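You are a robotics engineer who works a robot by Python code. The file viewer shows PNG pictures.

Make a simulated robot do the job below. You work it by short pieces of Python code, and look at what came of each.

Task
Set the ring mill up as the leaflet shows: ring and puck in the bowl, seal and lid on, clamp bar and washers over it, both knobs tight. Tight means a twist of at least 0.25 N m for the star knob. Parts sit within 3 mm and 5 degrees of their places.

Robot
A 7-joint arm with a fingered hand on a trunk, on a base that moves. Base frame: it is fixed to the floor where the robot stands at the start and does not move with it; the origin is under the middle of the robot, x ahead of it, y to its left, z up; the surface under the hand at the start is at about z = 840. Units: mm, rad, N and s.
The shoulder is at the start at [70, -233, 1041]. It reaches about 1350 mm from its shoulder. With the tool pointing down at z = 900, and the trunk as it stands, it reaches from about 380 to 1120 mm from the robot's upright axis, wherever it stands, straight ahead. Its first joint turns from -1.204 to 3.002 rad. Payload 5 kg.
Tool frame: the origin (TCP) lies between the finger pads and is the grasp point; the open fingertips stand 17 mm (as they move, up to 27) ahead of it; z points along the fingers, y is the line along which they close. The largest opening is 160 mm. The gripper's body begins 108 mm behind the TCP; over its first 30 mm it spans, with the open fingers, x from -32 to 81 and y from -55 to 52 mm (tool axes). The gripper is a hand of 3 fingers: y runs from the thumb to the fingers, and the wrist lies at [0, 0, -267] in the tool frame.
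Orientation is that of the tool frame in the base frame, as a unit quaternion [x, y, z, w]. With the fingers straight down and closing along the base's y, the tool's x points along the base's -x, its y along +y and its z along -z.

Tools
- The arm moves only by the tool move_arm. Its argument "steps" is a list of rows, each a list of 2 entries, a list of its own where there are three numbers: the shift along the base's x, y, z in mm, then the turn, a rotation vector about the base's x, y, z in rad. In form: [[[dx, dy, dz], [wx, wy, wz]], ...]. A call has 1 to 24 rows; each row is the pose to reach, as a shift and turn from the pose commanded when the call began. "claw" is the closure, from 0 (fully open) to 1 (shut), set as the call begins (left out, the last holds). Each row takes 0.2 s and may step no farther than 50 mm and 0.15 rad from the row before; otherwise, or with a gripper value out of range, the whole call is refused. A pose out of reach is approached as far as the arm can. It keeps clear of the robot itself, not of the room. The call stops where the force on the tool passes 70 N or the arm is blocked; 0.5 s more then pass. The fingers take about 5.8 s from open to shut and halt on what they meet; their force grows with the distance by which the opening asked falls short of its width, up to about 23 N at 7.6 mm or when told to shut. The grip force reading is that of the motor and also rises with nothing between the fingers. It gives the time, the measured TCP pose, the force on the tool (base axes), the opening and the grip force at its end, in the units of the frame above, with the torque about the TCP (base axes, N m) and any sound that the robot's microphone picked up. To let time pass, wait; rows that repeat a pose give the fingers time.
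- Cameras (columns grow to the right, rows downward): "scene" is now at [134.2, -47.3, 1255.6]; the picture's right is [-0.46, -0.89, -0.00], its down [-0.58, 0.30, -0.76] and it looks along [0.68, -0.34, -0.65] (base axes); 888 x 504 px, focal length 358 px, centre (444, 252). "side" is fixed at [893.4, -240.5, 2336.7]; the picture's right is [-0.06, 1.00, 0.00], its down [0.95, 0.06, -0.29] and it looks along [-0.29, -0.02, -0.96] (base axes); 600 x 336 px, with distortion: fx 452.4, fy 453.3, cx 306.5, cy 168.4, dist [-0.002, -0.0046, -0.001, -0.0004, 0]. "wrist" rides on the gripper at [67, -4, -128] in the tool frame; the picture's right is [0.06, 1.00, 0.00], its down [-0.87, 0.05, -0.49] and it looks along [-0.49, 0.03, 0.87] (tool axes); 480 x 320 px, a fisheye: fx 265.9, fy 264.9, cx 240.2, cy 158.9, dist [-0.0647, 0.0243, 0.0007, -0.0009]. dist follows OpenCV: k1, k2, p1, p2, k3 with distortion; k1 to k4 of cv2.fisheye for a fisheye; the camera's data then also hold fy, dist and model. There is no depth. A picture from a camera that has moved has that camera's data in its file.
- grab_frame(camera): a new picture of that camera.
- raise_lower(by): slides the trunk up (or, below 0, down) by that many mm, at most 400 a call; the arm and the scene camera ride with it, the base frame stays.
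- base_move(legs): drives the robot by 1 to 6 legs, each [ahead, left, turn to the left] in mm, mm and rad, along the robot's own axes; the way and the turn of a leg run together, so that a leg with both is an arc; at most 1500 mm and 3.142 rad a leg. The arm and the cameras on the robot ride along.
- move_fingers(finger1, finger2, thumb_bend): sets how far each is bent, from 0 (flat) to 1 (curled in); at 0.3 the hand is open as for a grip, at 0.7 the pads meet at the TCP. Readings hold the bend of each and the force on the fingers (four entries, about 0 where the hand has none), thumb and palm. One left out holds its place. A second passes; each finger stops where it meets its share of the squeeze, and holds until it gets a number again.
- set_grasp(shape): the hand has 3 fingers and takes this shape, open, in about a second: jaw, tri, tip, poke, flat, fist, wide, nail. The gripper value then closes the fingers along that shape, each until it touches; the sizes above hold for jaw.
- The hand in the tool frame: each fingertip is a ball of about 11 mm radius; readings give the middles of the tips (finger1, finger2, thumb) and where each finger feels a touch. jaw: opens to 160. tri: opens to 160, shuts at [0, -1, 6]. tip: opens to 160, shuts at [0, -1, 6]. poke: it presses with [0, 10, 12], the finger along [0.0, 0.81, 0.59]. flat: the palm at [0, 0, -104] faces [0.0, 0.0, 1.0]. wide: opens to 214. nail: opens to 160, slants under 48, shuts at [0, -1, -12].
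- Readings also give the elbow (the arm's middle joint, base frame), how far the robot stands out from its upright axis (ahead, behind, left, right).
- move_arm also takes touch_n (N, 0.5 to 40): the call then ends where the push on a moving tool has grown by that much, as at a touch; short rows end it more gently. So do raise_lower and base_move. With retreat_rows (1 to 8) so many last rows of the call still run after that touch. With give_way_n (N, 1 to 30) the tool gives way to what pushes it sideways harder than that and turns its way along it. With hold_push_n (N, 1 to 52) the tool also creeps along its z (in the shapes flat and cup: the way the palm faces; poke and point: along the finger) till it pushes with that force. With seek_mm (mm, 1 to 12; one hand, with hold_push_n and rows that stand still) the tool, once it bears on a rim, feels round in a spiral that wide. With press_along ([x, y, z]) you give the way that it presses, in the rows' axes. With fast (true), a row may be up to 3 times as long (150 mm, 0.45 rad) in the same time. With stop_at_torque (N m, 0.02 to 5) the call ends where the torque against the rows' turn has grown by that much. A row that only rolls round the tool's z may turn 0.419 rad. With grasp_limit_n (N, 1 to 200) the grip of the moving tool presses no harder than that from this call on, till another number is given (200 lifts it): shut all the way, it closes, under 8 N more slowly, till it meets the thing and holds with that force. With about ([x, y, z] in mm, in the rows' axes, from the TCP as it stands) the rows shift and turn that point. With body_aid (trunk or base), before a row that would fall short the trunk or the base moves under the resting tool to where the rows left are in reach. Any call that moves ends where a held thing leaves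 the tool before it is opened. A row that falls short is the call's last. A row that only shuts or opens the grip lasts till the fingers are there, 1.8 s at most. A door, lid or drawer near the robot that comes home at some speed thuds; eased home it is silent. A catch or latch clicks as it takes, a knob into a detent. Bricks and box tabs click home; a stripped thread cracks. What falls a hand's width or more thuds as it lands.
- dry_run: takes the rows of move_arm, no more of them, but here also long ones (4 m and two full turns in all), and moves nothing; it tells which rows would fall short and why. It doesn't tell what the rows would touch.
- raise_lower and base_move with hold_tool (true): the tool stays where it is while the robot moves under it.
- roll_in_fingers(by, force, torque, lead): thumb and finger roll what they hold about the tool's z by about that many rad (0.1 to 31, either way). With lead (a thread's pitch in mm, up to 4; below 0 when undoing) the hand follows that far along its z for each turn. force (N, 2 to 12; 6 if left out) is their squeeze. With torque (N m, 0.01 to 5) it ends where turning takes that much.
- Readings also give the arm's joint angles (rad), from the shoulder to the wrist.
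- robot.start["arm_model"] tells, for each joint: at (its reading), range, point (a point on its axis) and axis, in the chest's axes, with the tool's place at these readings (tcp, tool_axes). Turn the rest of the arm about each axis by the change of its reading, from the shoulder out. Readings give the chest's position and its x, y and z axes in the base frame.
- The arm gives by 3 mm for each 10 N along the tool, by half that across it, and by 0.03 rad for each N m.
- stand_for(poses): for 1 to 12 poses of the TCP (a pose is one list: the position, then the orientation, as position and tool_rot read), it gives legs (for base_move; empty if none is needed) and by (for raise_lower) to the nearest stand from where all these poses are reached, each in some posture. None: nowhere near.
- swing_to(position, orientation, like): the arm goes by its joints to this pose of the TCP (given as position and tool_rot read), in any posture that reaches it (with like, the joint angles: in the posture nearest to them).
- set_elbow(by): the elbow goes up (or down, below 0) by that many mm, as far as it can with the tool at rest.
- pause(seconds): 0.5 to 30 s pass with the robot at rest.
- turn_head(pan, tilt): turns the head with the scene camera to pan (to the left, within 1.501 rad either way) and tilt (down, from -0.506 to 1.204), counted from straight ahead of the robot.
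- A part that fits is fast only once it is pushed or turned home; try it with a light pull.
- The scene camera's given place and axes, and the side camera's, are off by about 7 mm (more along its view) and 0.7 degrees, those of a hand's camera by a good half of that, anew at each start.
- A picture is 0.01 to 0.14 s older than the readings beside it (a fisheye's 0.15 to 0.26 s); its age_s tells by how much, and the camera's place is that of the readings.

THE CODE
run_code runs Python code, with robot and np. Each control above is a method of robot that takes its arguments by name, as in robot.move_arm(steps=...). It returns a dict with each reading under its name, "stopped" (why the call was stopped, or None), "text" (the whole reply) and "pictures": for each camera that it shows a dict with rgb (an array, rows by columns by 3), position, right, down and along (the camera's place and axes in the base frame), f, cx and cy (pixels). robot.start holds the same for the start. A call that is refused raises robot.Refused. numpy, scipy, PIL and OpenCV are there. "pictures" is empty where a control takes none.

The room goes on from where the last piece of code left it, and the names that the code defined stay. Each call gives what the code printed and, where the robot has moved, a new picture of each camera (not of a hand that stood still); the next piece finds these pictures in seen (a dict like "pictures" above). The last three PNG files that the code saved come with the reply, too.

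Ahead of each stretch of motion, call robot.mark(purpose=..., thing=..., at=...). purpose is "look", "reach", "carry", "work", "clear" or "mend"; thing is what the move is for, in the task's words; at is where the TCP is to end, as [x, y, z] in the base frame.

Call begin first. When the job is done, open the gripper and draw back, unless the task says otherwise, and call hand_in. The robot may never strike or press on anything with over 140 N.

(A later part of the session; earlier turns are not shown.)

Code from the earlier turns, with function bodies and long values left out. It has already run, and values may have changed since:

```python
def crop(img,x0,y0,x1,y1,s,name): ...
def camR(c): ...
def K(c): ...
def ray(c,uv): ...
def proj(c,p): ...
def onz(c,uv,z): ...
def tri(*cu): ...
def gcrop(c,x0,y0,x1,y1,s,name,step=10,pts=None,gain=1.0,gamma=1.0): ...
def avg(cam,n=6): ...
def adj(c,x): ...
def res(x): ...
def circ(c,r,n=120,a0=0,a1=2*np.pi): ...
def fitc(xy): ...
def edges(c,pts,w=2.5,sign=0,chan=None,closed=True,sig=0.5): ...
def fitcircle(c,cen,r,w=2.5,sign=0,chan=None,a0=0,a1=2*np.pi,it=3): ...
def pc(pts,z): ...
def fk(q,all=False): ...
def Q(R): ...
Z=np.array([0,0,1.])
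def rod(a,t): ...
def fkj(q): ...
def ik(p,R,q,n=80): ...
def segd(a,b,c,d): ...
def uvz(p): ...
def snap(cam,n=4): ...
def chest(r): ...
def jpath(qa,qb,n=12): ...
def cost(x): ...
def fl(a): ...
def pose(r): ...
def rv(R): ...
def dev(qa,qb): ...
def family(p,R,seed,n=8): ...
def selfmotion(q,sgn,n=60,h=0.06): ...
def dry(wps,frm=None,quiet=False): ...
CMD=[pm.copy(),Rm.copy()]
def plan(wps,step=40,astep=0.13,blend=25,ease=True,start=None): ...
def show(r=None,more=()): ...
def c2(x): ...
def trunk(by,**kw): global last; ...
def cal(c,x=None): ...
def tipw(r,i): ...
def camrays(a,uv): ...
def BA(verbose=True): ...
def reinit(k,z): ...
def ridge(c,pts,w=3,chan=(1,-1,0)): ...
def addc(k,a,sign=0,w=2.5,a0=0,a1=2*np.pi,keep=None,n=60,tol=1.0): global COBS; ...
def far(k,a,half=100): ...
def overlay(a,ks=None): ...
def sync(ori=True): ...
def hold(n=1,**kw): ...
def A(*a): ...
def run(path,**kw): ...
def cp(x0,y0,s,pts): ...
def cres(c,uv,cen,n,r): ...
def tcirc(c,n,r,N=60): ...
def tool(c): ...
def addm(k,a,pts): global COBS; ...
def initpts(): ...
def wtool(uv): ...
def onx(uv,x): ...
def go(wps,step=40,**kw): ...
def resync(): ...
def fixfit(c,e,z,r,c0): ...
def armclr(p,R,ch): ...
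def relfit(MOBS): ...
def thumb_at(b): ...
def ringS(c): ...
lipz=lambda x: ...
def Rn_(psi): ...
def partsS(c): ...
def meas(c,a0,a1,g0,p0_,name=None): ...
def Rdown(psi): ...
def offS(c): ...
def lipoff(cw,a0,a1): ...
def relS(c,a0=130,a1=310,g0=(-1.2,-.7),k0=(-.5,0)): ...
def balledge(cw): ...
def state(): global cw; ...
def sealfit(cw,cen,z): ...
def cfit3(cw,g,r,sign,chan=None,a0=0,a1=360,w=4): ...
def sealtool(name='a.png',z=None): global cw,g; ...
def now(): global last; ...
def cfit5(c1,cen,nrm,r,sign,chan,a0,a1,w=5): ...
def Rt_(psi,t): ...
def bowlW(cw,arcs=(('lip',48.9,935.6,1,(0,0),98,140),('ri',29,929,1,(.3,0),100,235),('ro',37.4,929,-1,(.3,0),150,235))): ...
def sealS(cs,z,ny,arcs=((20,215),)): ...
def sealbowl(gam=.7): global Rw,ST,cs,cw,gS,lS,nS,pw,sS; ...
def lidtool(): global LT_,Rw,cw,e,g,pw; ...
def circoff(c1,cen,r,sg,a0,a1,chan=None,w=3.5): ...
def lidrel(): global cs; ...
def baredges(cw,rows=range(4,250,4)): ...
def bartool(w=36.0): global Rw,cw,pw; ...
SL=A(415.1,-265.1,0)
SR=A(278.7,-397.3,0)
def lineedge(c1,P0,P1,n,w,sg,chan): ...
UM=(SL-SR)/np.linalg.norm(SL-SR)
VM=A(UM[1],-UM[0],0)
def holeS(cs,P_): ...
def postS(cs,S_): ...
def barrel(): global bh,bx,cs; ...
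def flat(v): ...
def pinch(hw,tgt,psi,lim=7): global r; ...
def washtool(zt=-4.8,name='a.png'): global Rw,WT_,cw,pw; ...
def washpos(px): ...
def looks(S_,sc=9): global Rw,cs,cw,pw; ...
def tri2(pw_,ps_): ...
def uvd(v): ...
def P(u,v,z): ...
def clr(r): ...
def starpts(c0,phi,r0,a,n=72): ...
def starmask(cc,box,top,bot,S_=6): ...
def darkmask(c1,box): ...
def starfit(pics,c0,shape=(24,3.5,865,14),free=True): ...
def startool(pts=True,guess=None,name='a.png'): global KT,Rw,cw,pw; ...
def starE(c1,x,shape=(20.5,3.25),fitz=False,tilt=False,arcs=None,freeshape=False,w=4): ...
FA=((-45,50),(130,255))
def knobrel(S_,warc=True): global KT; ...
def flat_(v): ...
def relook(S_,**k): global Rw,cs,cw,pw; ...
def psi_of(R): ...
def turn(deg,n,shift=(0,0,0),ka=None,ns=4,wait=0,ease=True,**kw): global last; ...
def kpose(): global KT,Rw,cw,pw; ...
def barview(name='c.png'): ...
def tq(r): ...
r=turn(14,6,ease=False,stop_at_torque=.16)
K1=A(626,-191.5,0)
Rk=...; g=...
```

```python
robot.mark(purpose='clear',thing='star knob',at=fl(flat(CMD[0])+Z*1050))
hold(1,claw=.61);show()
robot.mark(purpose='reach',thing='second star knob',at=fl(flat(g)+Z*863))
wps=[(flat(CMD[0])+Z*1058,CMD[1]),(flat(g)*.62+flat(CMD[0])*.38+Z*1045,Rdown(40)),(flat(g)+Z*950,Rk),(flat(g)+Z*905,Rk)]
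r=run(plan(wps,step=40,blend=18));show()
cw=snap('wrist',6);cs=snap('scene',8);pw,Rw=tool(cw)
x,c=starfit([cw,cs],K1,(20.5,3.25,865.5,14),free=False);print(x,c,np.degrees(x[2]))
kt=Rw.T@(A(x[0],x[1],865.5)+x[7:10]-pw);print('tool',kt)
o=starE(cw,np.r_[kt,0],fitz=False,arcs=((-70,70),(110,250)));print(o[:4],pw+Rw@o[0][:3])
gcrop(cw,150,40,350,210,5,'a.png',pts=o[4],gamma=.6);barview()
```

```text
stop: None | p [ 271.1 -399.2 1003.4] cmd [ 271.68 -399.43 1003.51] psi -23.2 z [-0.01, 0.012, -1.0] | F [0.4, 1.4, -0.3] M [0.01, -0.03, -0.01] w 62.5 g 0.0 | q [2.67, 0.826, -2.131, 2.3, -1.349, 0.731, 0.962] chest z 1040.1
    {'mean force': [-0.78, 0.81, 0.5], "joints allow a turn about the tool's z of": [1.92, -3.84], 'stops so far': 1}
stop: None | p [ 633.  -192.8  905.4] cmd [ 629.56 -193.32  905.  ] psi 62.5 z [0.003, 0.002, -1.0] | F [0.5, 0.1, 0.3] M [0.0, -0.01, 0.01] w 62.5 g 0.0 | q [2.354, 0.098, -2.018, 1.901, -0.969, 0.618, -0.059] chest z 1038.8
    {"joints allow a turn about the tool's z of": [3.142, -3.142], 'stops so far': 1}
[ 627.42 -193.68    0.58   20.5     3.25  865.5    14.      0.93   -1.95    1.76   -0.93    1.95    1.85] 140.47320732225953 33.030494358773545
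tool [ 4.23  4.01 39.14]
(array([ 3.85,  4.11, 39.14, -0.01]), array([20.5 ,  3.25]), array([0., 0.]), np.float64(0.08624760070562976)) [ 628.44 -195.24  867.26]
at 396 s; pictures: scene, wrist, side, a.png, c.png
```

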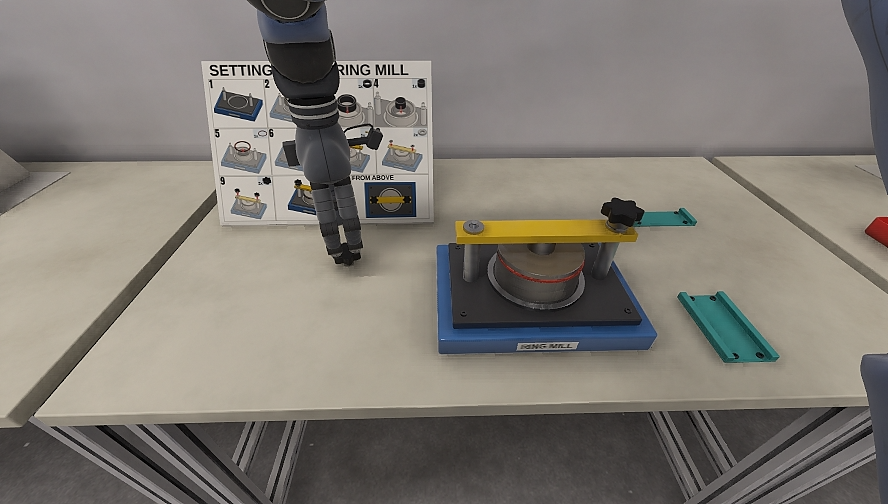

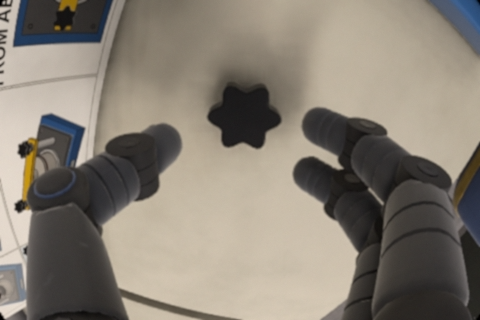

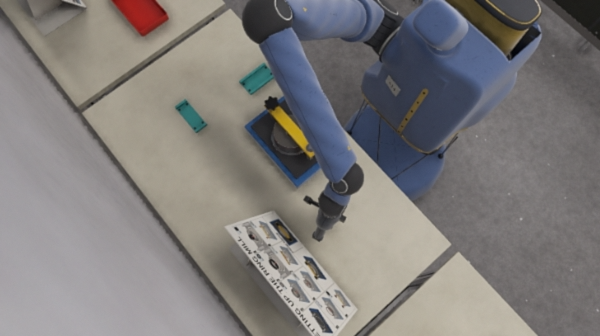

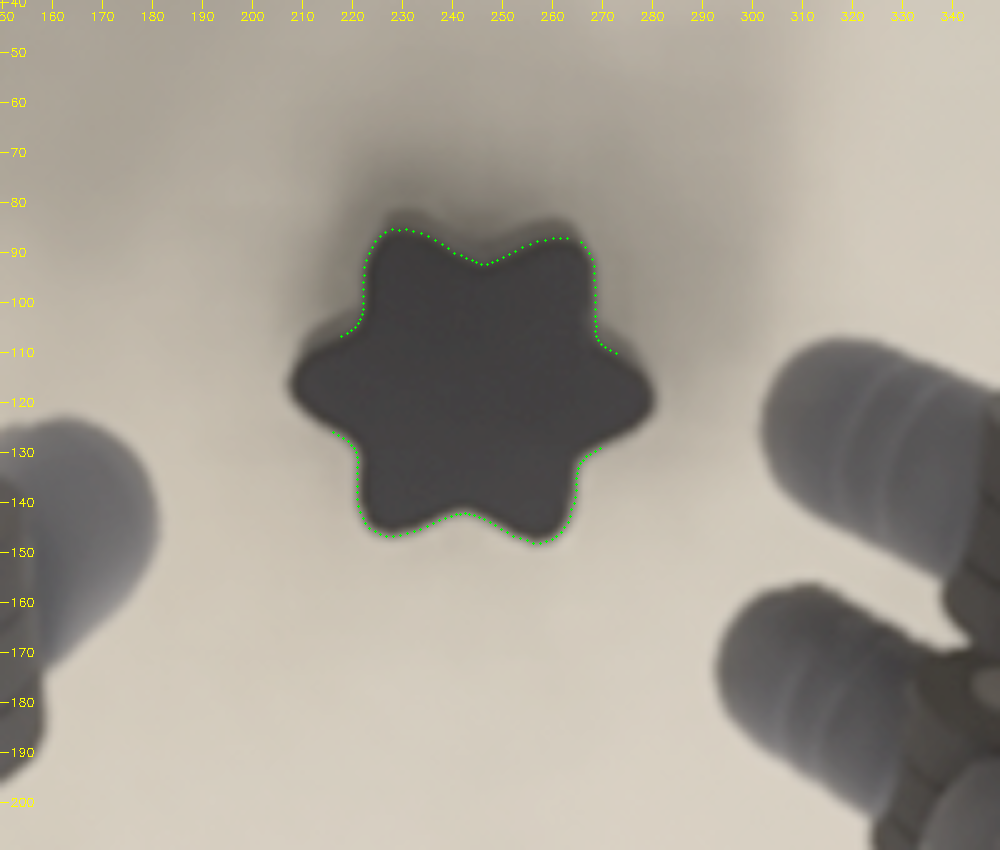

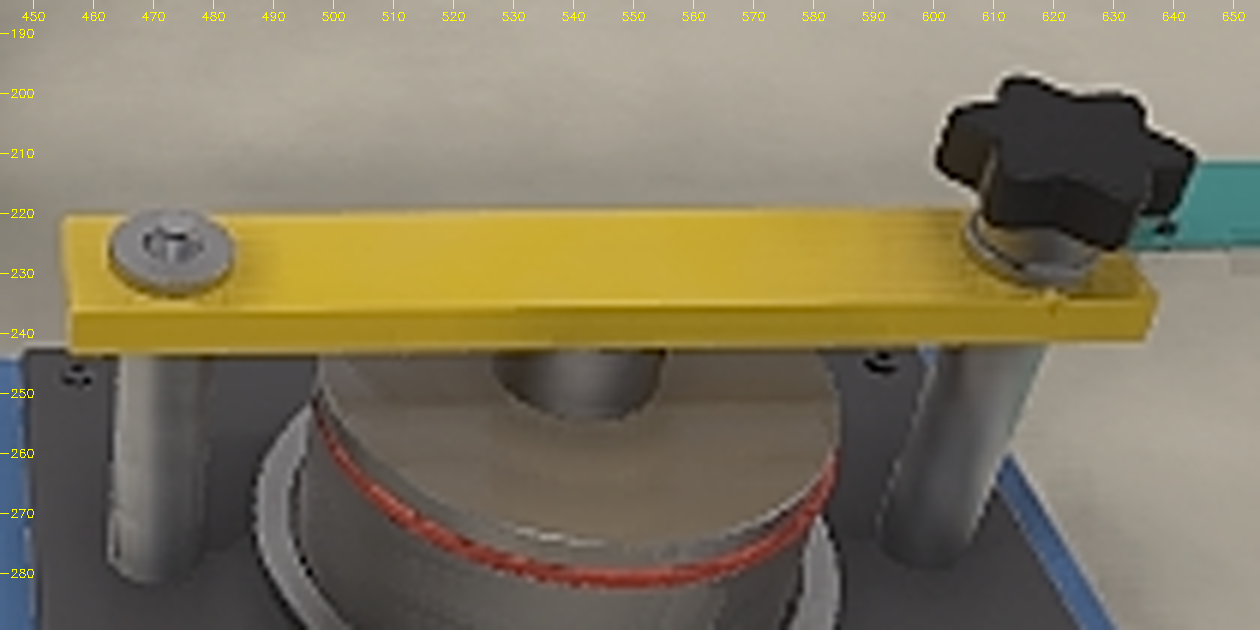

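```python
print(pw,CMD[0])
d=flat(Rw@A(3.7,-.2,0))
p0=CMD[0].copy()
r=run(plan([(p0+d-Z*18,Rdown(63.3)),(p0+d-Z*43,Rdown(63.3))],step=14,blend=6));show()
cw=snap('wrist',6);pw,Rw=tool(cw)
o=starE(cw,[0,4.3,-4.5,0],fitz=True,arcs=FA);print(o[:4],pw,pw+Rw@o[0][:3])
gcrop(cw,150,60,350,230,5,'a.png',pts=o[4],gamma=.6)
```

```text
[ 633.67 -193.71  906.43] [ 629.56 -193.32  905.  ]
stop: None | p [ 628.3 -197.9  863.5] cmd [ 628.04 -196.69  862.  ] psi 62.5 z [0.003, 0.002, -1.0] | F [0.4, -0.4, 0.0] M [0.01, 0.03, -0.04] w 62.5 g 0.1 | q [2.299, 0.096, -2.035, 1.927, -0.955, 0.545, -0.045] chest z 1038.7
    {"joints allow a turn about the tool's z of": [3.142, -3.142], 'stops so far': 1}
(array([-1.03,  3.66, -4.58, -0.01]), array([20.5 ,  3.25]), array([0., 0.]), np.float64(0.0667201746965182)) [ 629.3  -197.    863.96] [ 626.5  -194.4   868.53]
at 398 s; pictures: scene, wrist, side, a.png
```

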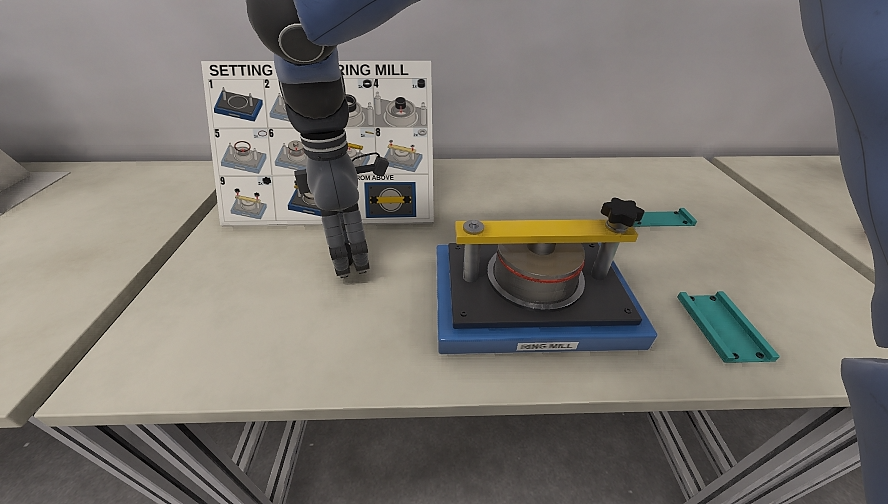

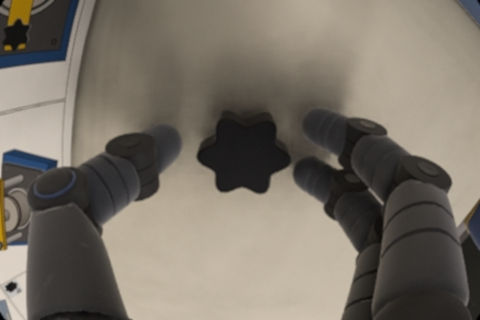

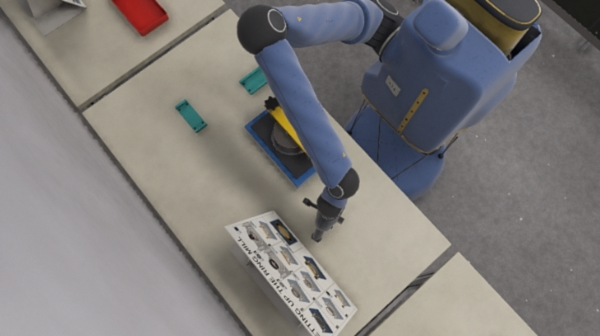

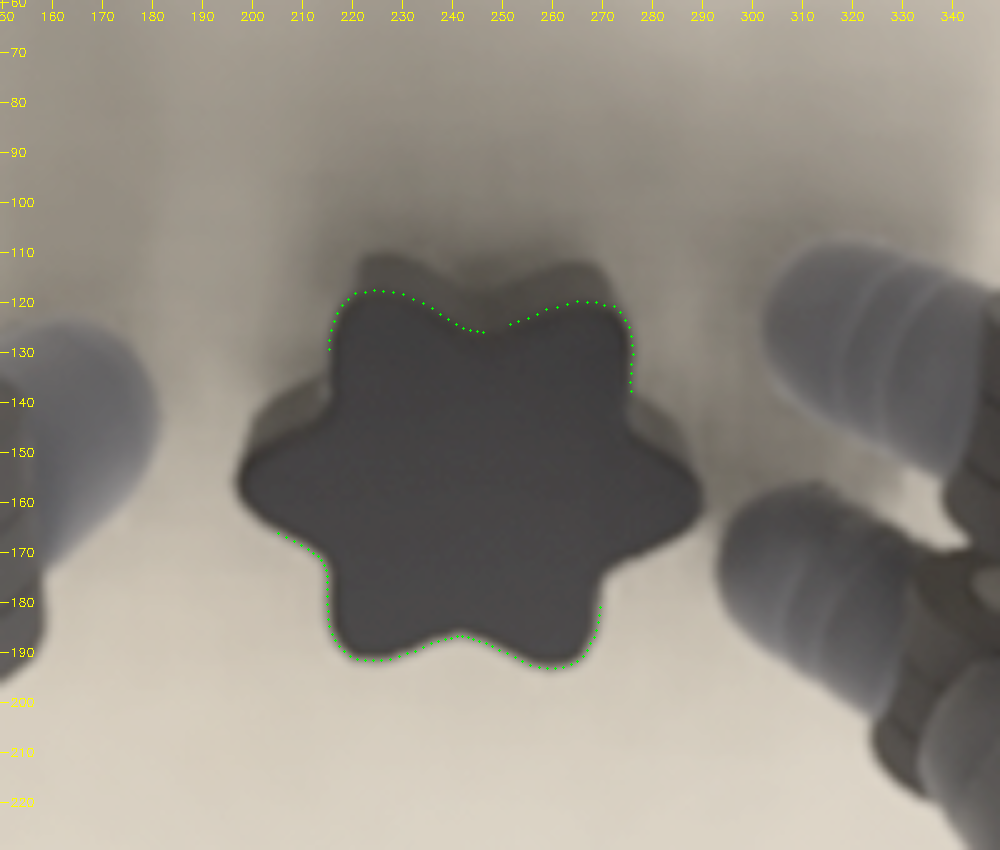

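```python
hold(1,claw=1);show(None,('finger forces','fingertips'))
KT=np.array([-.5,4.5,-4.6,-.01]);kpose()
Rl=Rdown(135);gl=SL-Rl@A(-1.2,4.8,0)
wps=[(flat(CMD[0])+Z*930,CMD[1]),(flat(gl)*.45+flat(CMD[0])*.55+Z*1050,Rdown(100)),(flat(gl)+Z*1050,Rl),(flat(gl)+Z*1026,Rl)]
path=plan(wps,step=38,blend=16);dry(path);print(np.array([p for p,_ in path]).round(0))
```

```text
stop: None | p [ 628.4 -197.9  863.4] cmd [ 628.04 -196.69  862.  ] psi 62.5 z [0.003, 0.002, -1.0] | F [-0.7, 0.2, -0.3] M [0.03, 0.01, 0.0] w 36.5 g 16.3 | q [2.299, 0.096, -2.035, 1.927, -0.955, 0.545, -0.045] chest z 1038.7 ('finger forces', [6.8, 7.4, 0.0, 0.1, 12.7, 0.1]) ('fingertips', [[14.3, 26.1, 5.8], [-14.2, 29.8, 6.1], [-0.2, -30.7, 5.2]])
    {'mean force': [-0.17, 0.0, 0.31], 'touch': [[10.9, 19.0, 5.9], [-11.4, 23.6, 5.7], [-4.3, -23.4, 5.3]], "joints allow a turn about the tool's z of": [3.142, -3.142], 'stops so far': 1}
KT [-0.66  3.64 -6.54 -0.04] deg -2.1 world [ 626.39 -194.73  870.4 ]
every row is in reach
[[ 628. -197.  880.]
 [ 628. -197.  911.]
 [ 618. -200.  941.]
 [ 601. -205.  965.]
 [ 582. -211.  989.]
 [ 564. -217. 1012.]
 [ 545. -223. 1035.]
 [ 525. -229. 1049.]
 [ 502. -237. 1050.]
 [ 478. -244. 1050.]
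 [ 455. -251. 1050.]
 [ 432. -259. 1049.]
 [ 421. -262. 1038.]
 [ 419. -263. 1026.]]
at 400 s; pictures: scene, wrist, side, a.png
```

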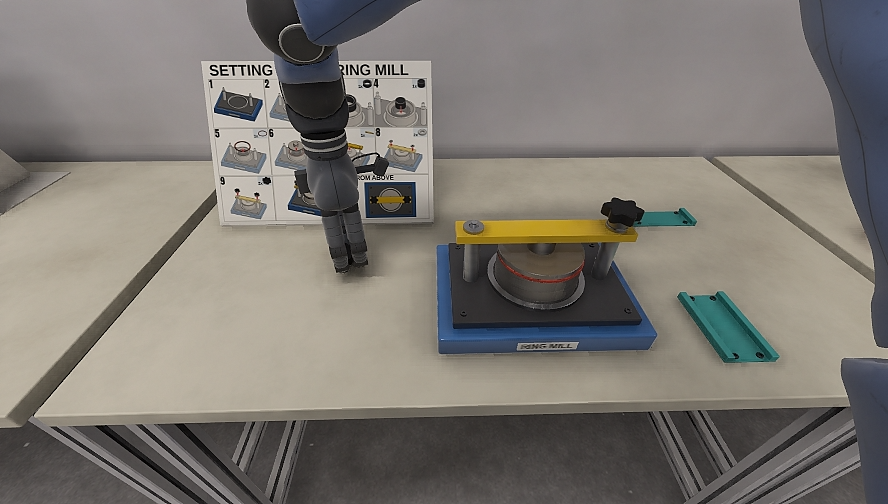

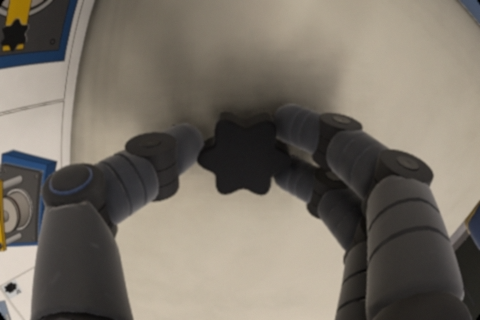

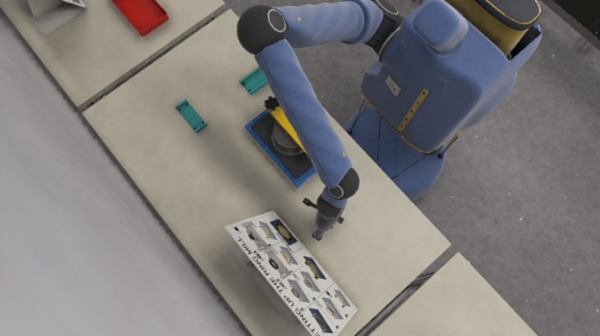

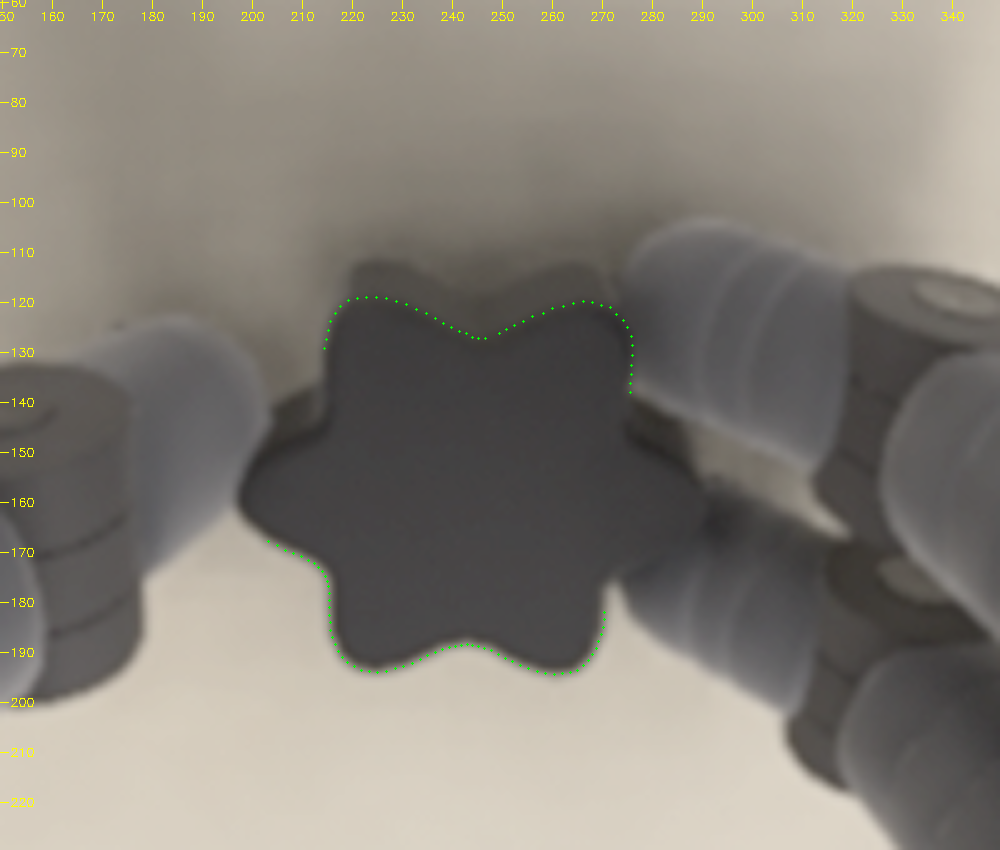

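```python
KA=A(-2.4,3.7,0);gl=SL-Rl@KA
robot.mark(purpose='carry',thing='second star knob',at=fl(flat(gl)+Z*1012))
wps=[(flat(CMD[0])+Z*930,CMD[1]),(flat(gl)*.45+flat(CMD[0])*.55+Z*1048,Rdown(100)),(flat(gl)+Z*1048,Rl),(flat(gl)+Z*1021,Rl)]
r=run(plan(wps,step=36,blend=14));show(None,('finger forces','fingertips'))
relook(SL);print(pw)
```

```text
stop: None | p [ 419.7 -264.5 1022.4] cmd [ 419.41 -264.18 1021.  ] psi 134.5 z [-0.001, -0.002, -1.0] | F [0.3, 0.1, -0.2] M [0.0, -0.02, 0.02] w 37.0 g 16.8 | q [2.641, 0.468, -2.037, 2.215, -1.042, 0.784, -1.4] chest z 1038.9 ('finger forces', [7.6, 8.3, 0.0, 0.1, 13.7, 0.0]) ('fingertips', [[14.3, 26.1, 5.8], [-14.2, 29.8, 6.1], [0.4, -30.2, 4.3]])
    {'touch': [[10.5, 18.9, 5.5], [-12.3, 22.1, 5.8], [-3.9, -21.9, 4.4]], "joints allow a turn about the tool's z of": [4.363, -1.571], 'stops so far': 1}
rel washer [ 1.54 -0.74 45.11] [ 1.99 -0.71 45.06]
KT [-1.69  3.47 -5.51 -0.04] tri tool [-2.5   3.54 -4.1 ] thick 13.9 shear -0.11 abs [   0.91   -0.73 1026.25] [   1.83   -0.67 1026.16]
[ 419.54 -263.25 1022.16]
at 403 s; pictures: scene, wrist, side, a.png, b.png
```

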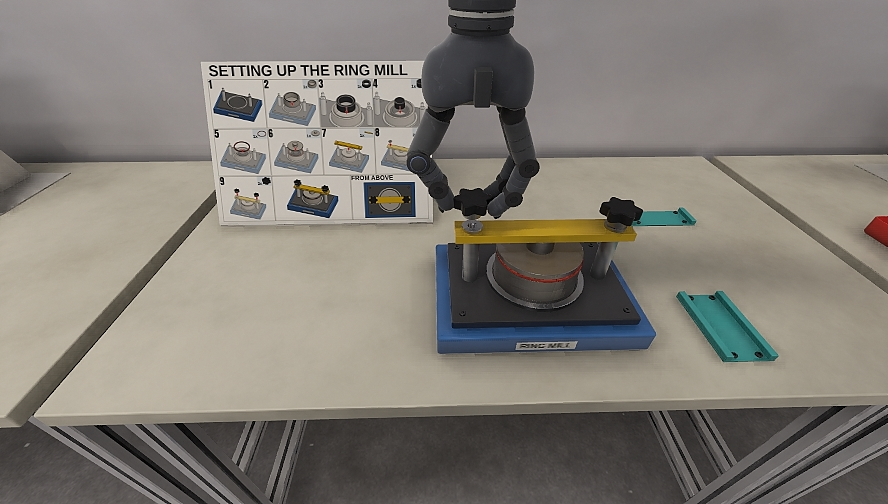

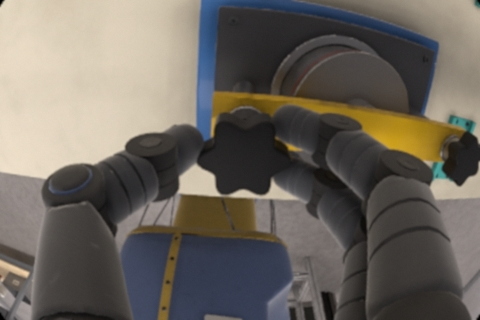

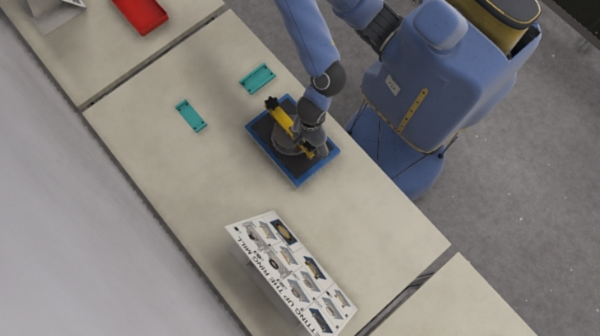

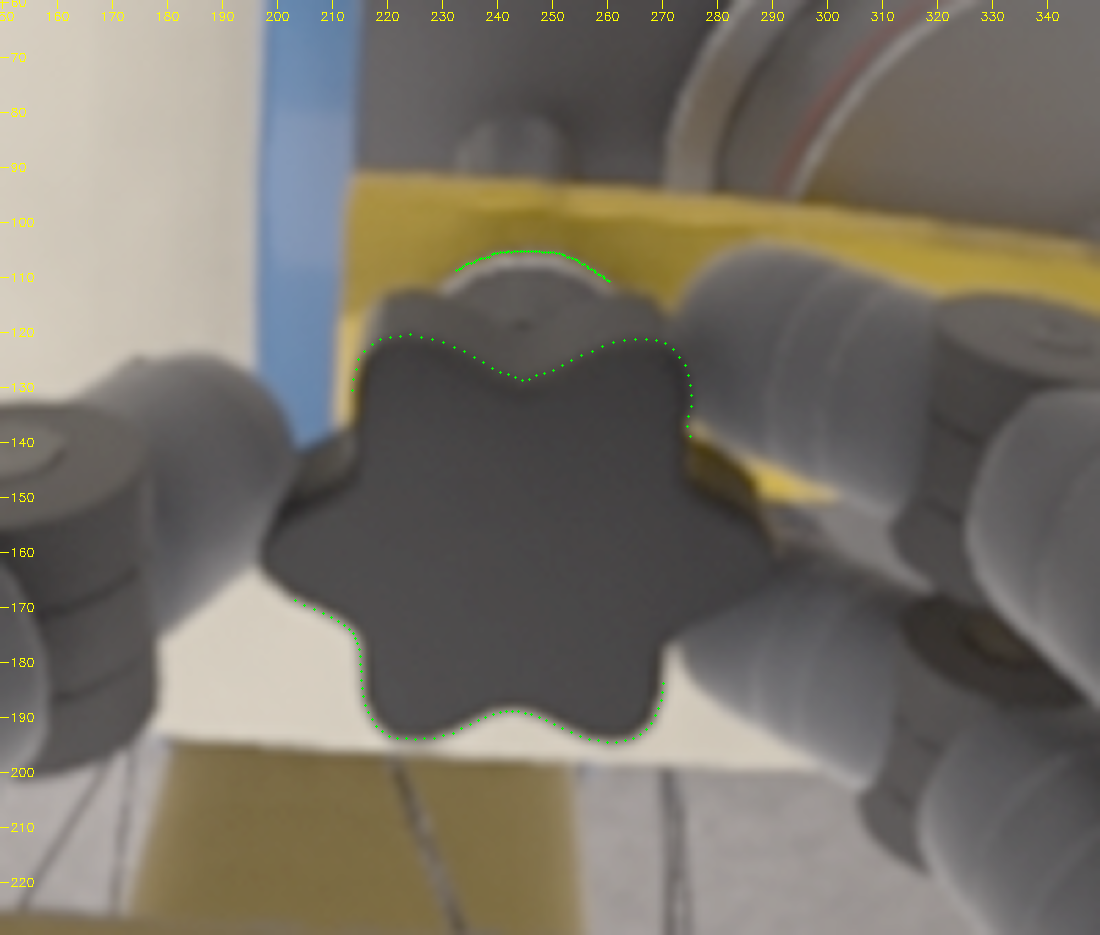

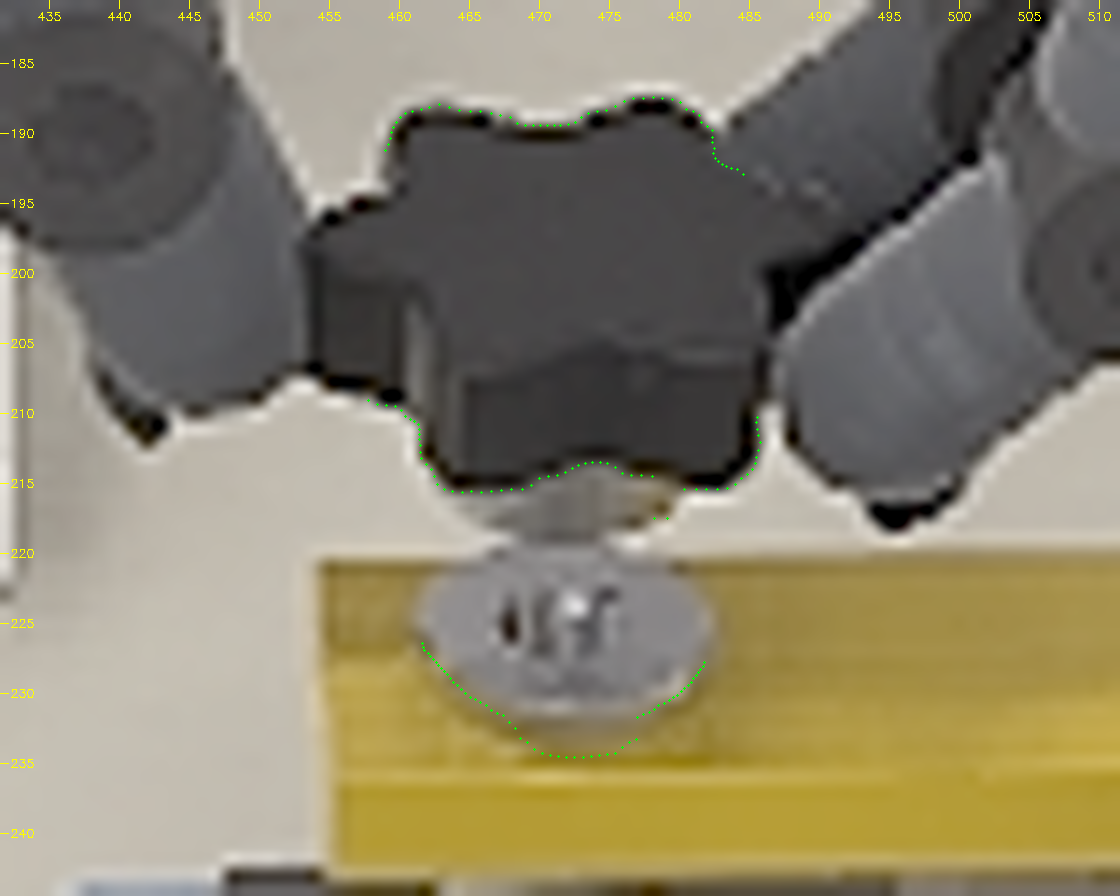

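```python
p0=CMD[0].copy();d=-1.3*UM+.8*VM
r=run([(p0+d*.8-Z*3,Rl),(p0+d-Z*6,Rl),(p0+d-Z*8,Rl)]);show()
relook(SL);print(pw)
```

```text
stop: None | p [ 419.4 -266.4 1013. ] cmd [ 419.04 -265.66 1013.  ] psi 134.5 z [-0.001, -0.002, -1.0] | F [-0.6, -1.6, 0.2] M [-0.06, 0.01, 0.04] w 37.0 g 16.6 | q [2.628, 0.469, -2.04, 2.224, -1.038, 0.766, -1.395] chest z 1038.9
    {'touch': [[11.1, 18.0, 6.9], [-11.5, 22.1, 5.9], [-3.2, -22.8, 4.0]], "joints allow a turn about the tool's z of": [4.363, -1.571], 'stops so far': 1}
rel washer [ 0.25 -0.59 35.91] [ 0.5  -0.58 35.85]
KT [-1.74  3.38 -5.5  -0.04] tri tool [-3.    3.49 -3.3 ] thick 14.6 shear -1.35 abs [  -1.62    1.29 1016.04] [   0.34    1.42 1015.86]
[ 419.43 -266.86 1012.74]
at 404 s; pictures: scene, wrist, side, a.png, b.png
```

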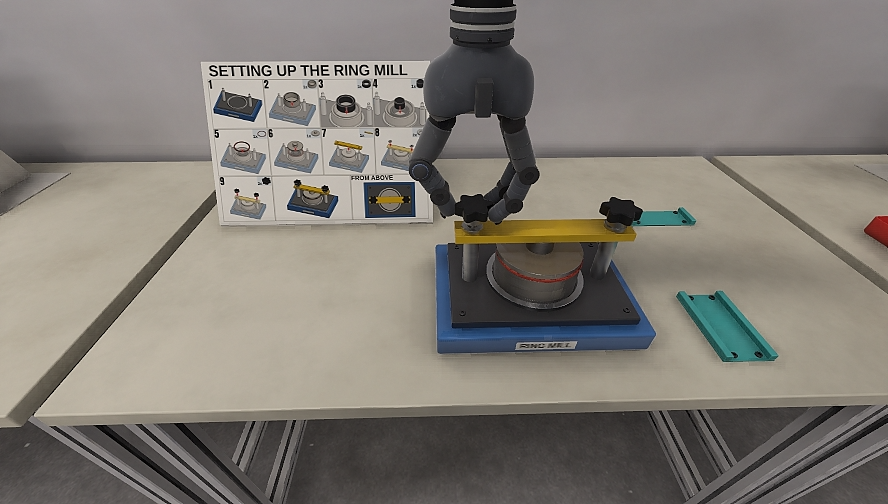

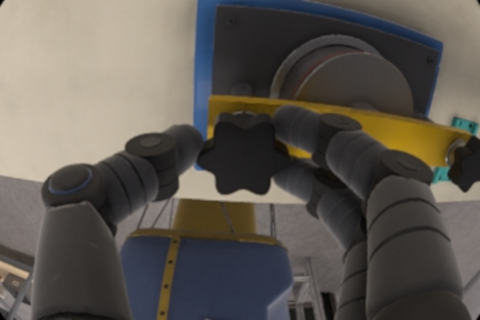

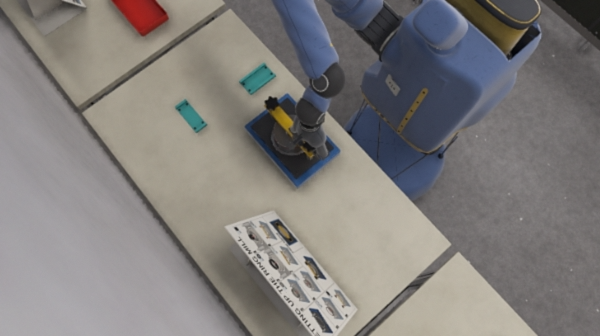

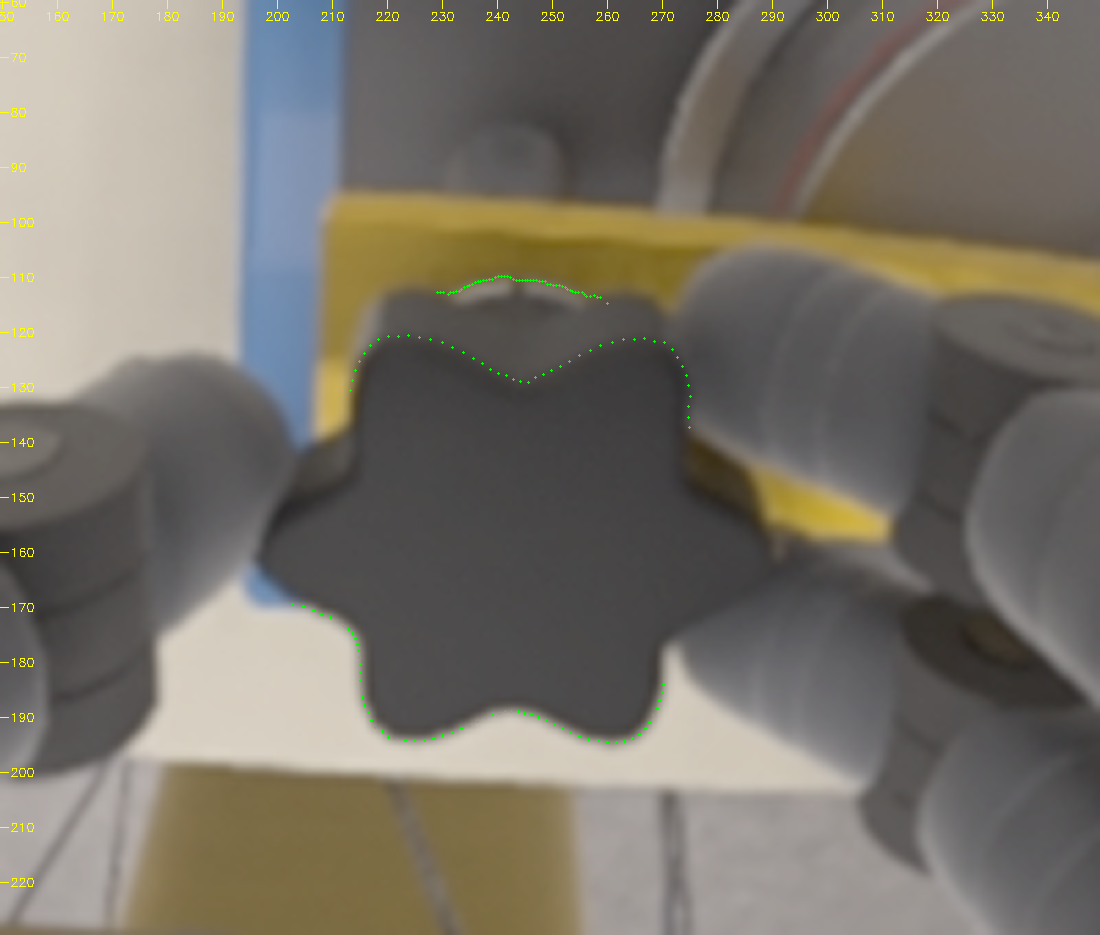

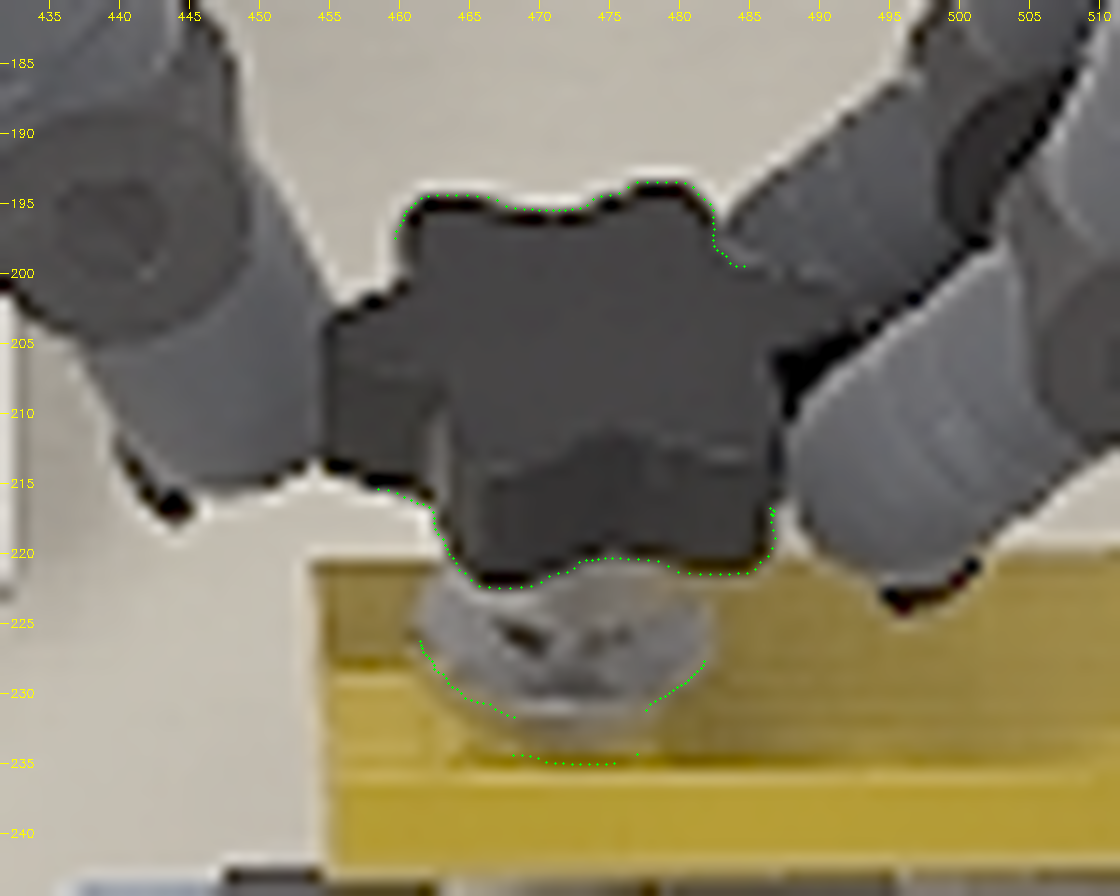

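```python
r=hold(6,hold_push_n=3);show(r,('finger forces','fingertips'))
looks(SL);kpose()
```

```text
stop: None | p [ 420.3 -267.  1012.3] cmd [ 420.3 -267.  1012.3] psi 134.4 z [-0.003, -0.001, -1.0] | F [-1.2, -5.5, 3.6] M [-0.04, 0.11, -0.04] w 35.4 g 23.4 | q [2.625, 0.468, -2.039, 2.224, -1.04, 0.763, -1.393] chest z 1038.9 ('finger forces', [11.4, 13.0, 0.0, 0.0, 17.9, 0.0]) ('fingertips', [[14.9, 24.4, 5.3], [-15.5, 30.2, 6.8], [0.0, -29.3, 4.5]])
    {'mean force': [-0.85, -3.83, 1.76], 'touch': [[11.2, 18.2, 6.1], [-11.7, 24.0, 6.6], [-4.1, -21.4, 3.6]], "joints allow a turn about the tool's z of": [4.363, -1.571], 'stops so far': 1}
KT [-1.67  3.81 -6.46 -0.07] deg -4.3 world [ 415.82 -266.87 1017.22]
at 406 s; pictures: scene, wrist, side, b.png, a.png
```

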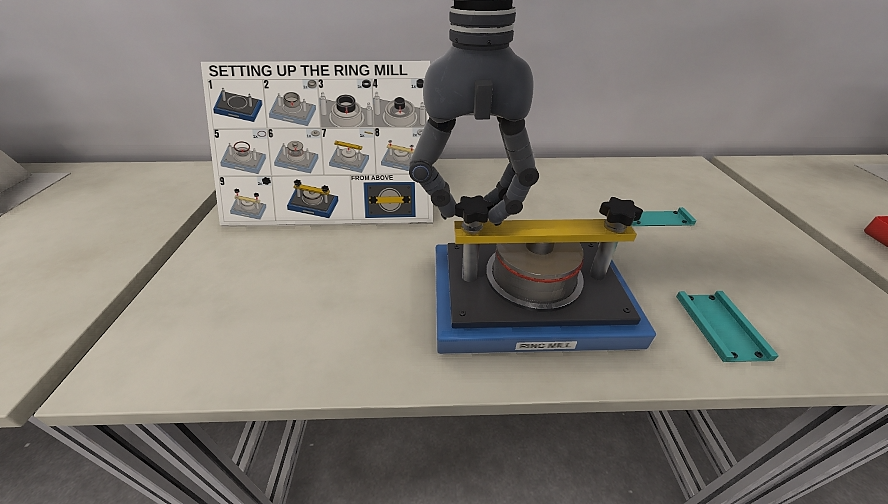

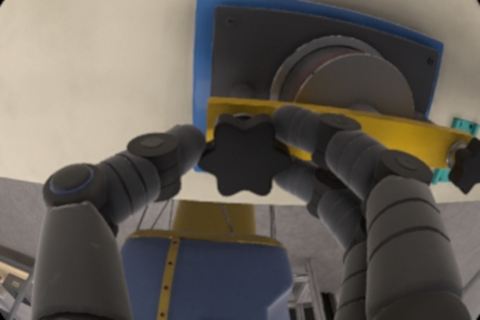

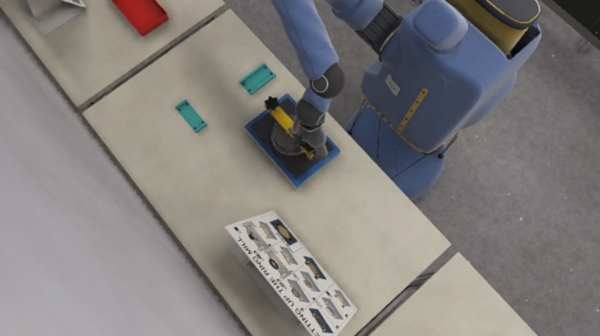

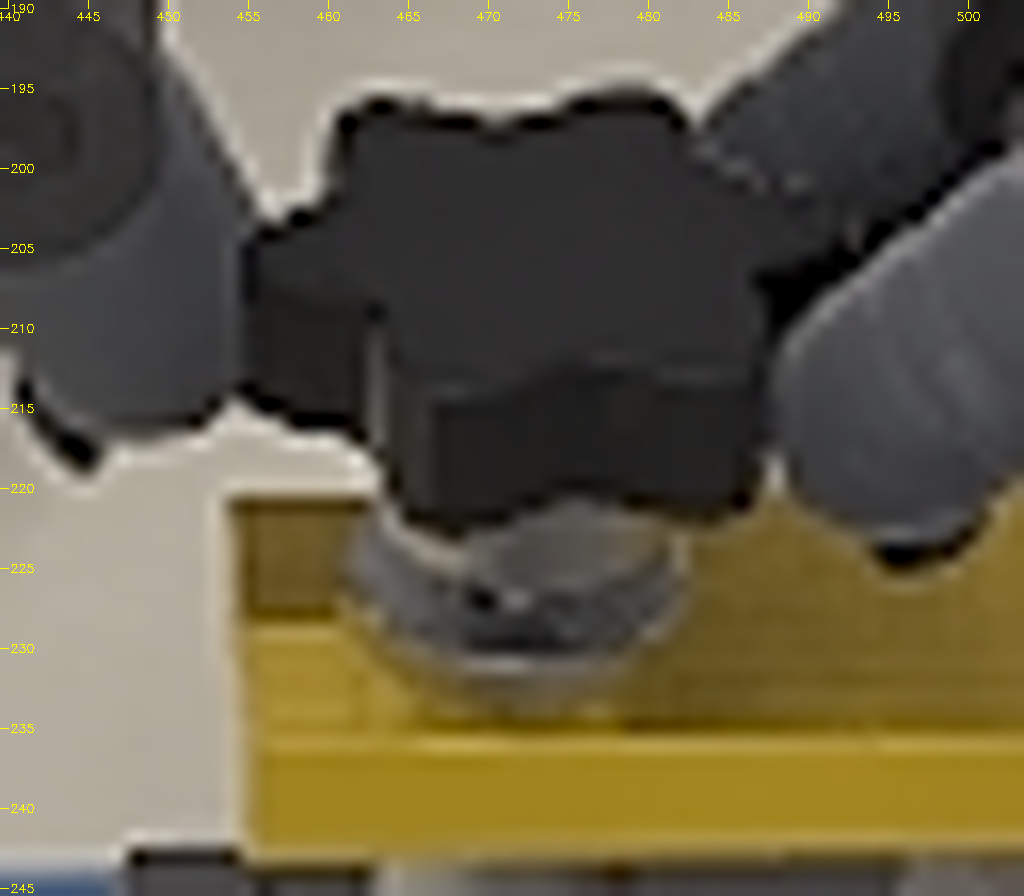

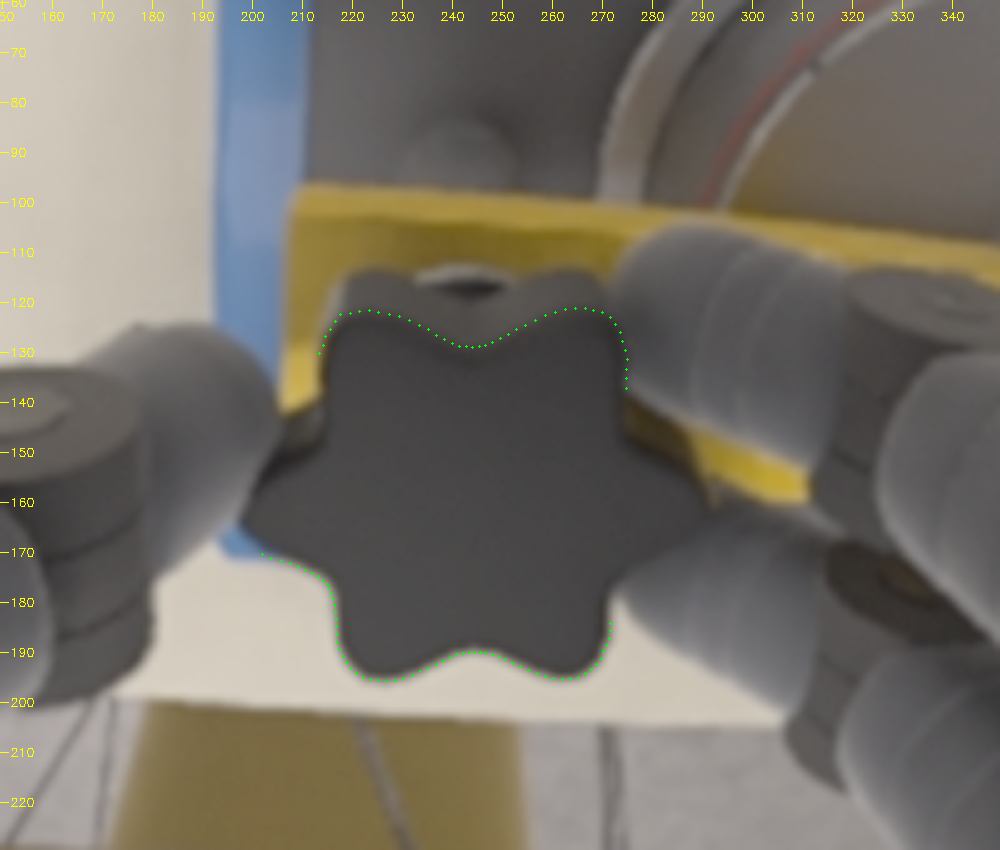

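```python
KA=A(-3.2,3.8,0)
robot.mark(purpose='work',thing='second star knob',at=fl(SL+Z*1006))
r=turn(242,22,shift=(-.1,-.5,0),hold_push_n=3.5,stop_at_torque=0.3);print('torque',tq(r))
looks(SL);kpose()
```

```text
stop: None | p [ 414.4 -260.9 1010. ] cmd [ 414.4 -260.9 1010. ] psi -107.4 z [0.002, 0.001, -1.0] | F [3.2, 4.5, 2.1] M [-0.07, -0.04, 0.08] w 35.4 g 22.6 | q [2.358, 0.543, -1.691, 2.229, -1.375, 0.705, 2.8] chest z 1038.9 ('finger forces', [11.9, 12.1, 0.0, 0.1, 19.2, 0.0]) ('fingertips', [[14.9, 24.4, 5.3], [-14.8, 30.3, 6.1], [0.0, -29.3, 4.5]])
    {'touch': [[11.6, 19.3, 6.2], [-11.8, 22.7, 5.8], [-4.0, -21.6, 4.1]], "joints allow a turn about the tool's z of": [0.175, -5.76], 'stops so far': 1}
axis [ 417.07 -265.09 1010.  ] t 410.5
torque 0.054582014576527775
KT [-1.54  3.87 -6.69 -0.09] deg -5.1 world [ 416.27 -263.43 1018.11]
at 411 s; pictures: scene, wrist, side, b.png, a.png
```

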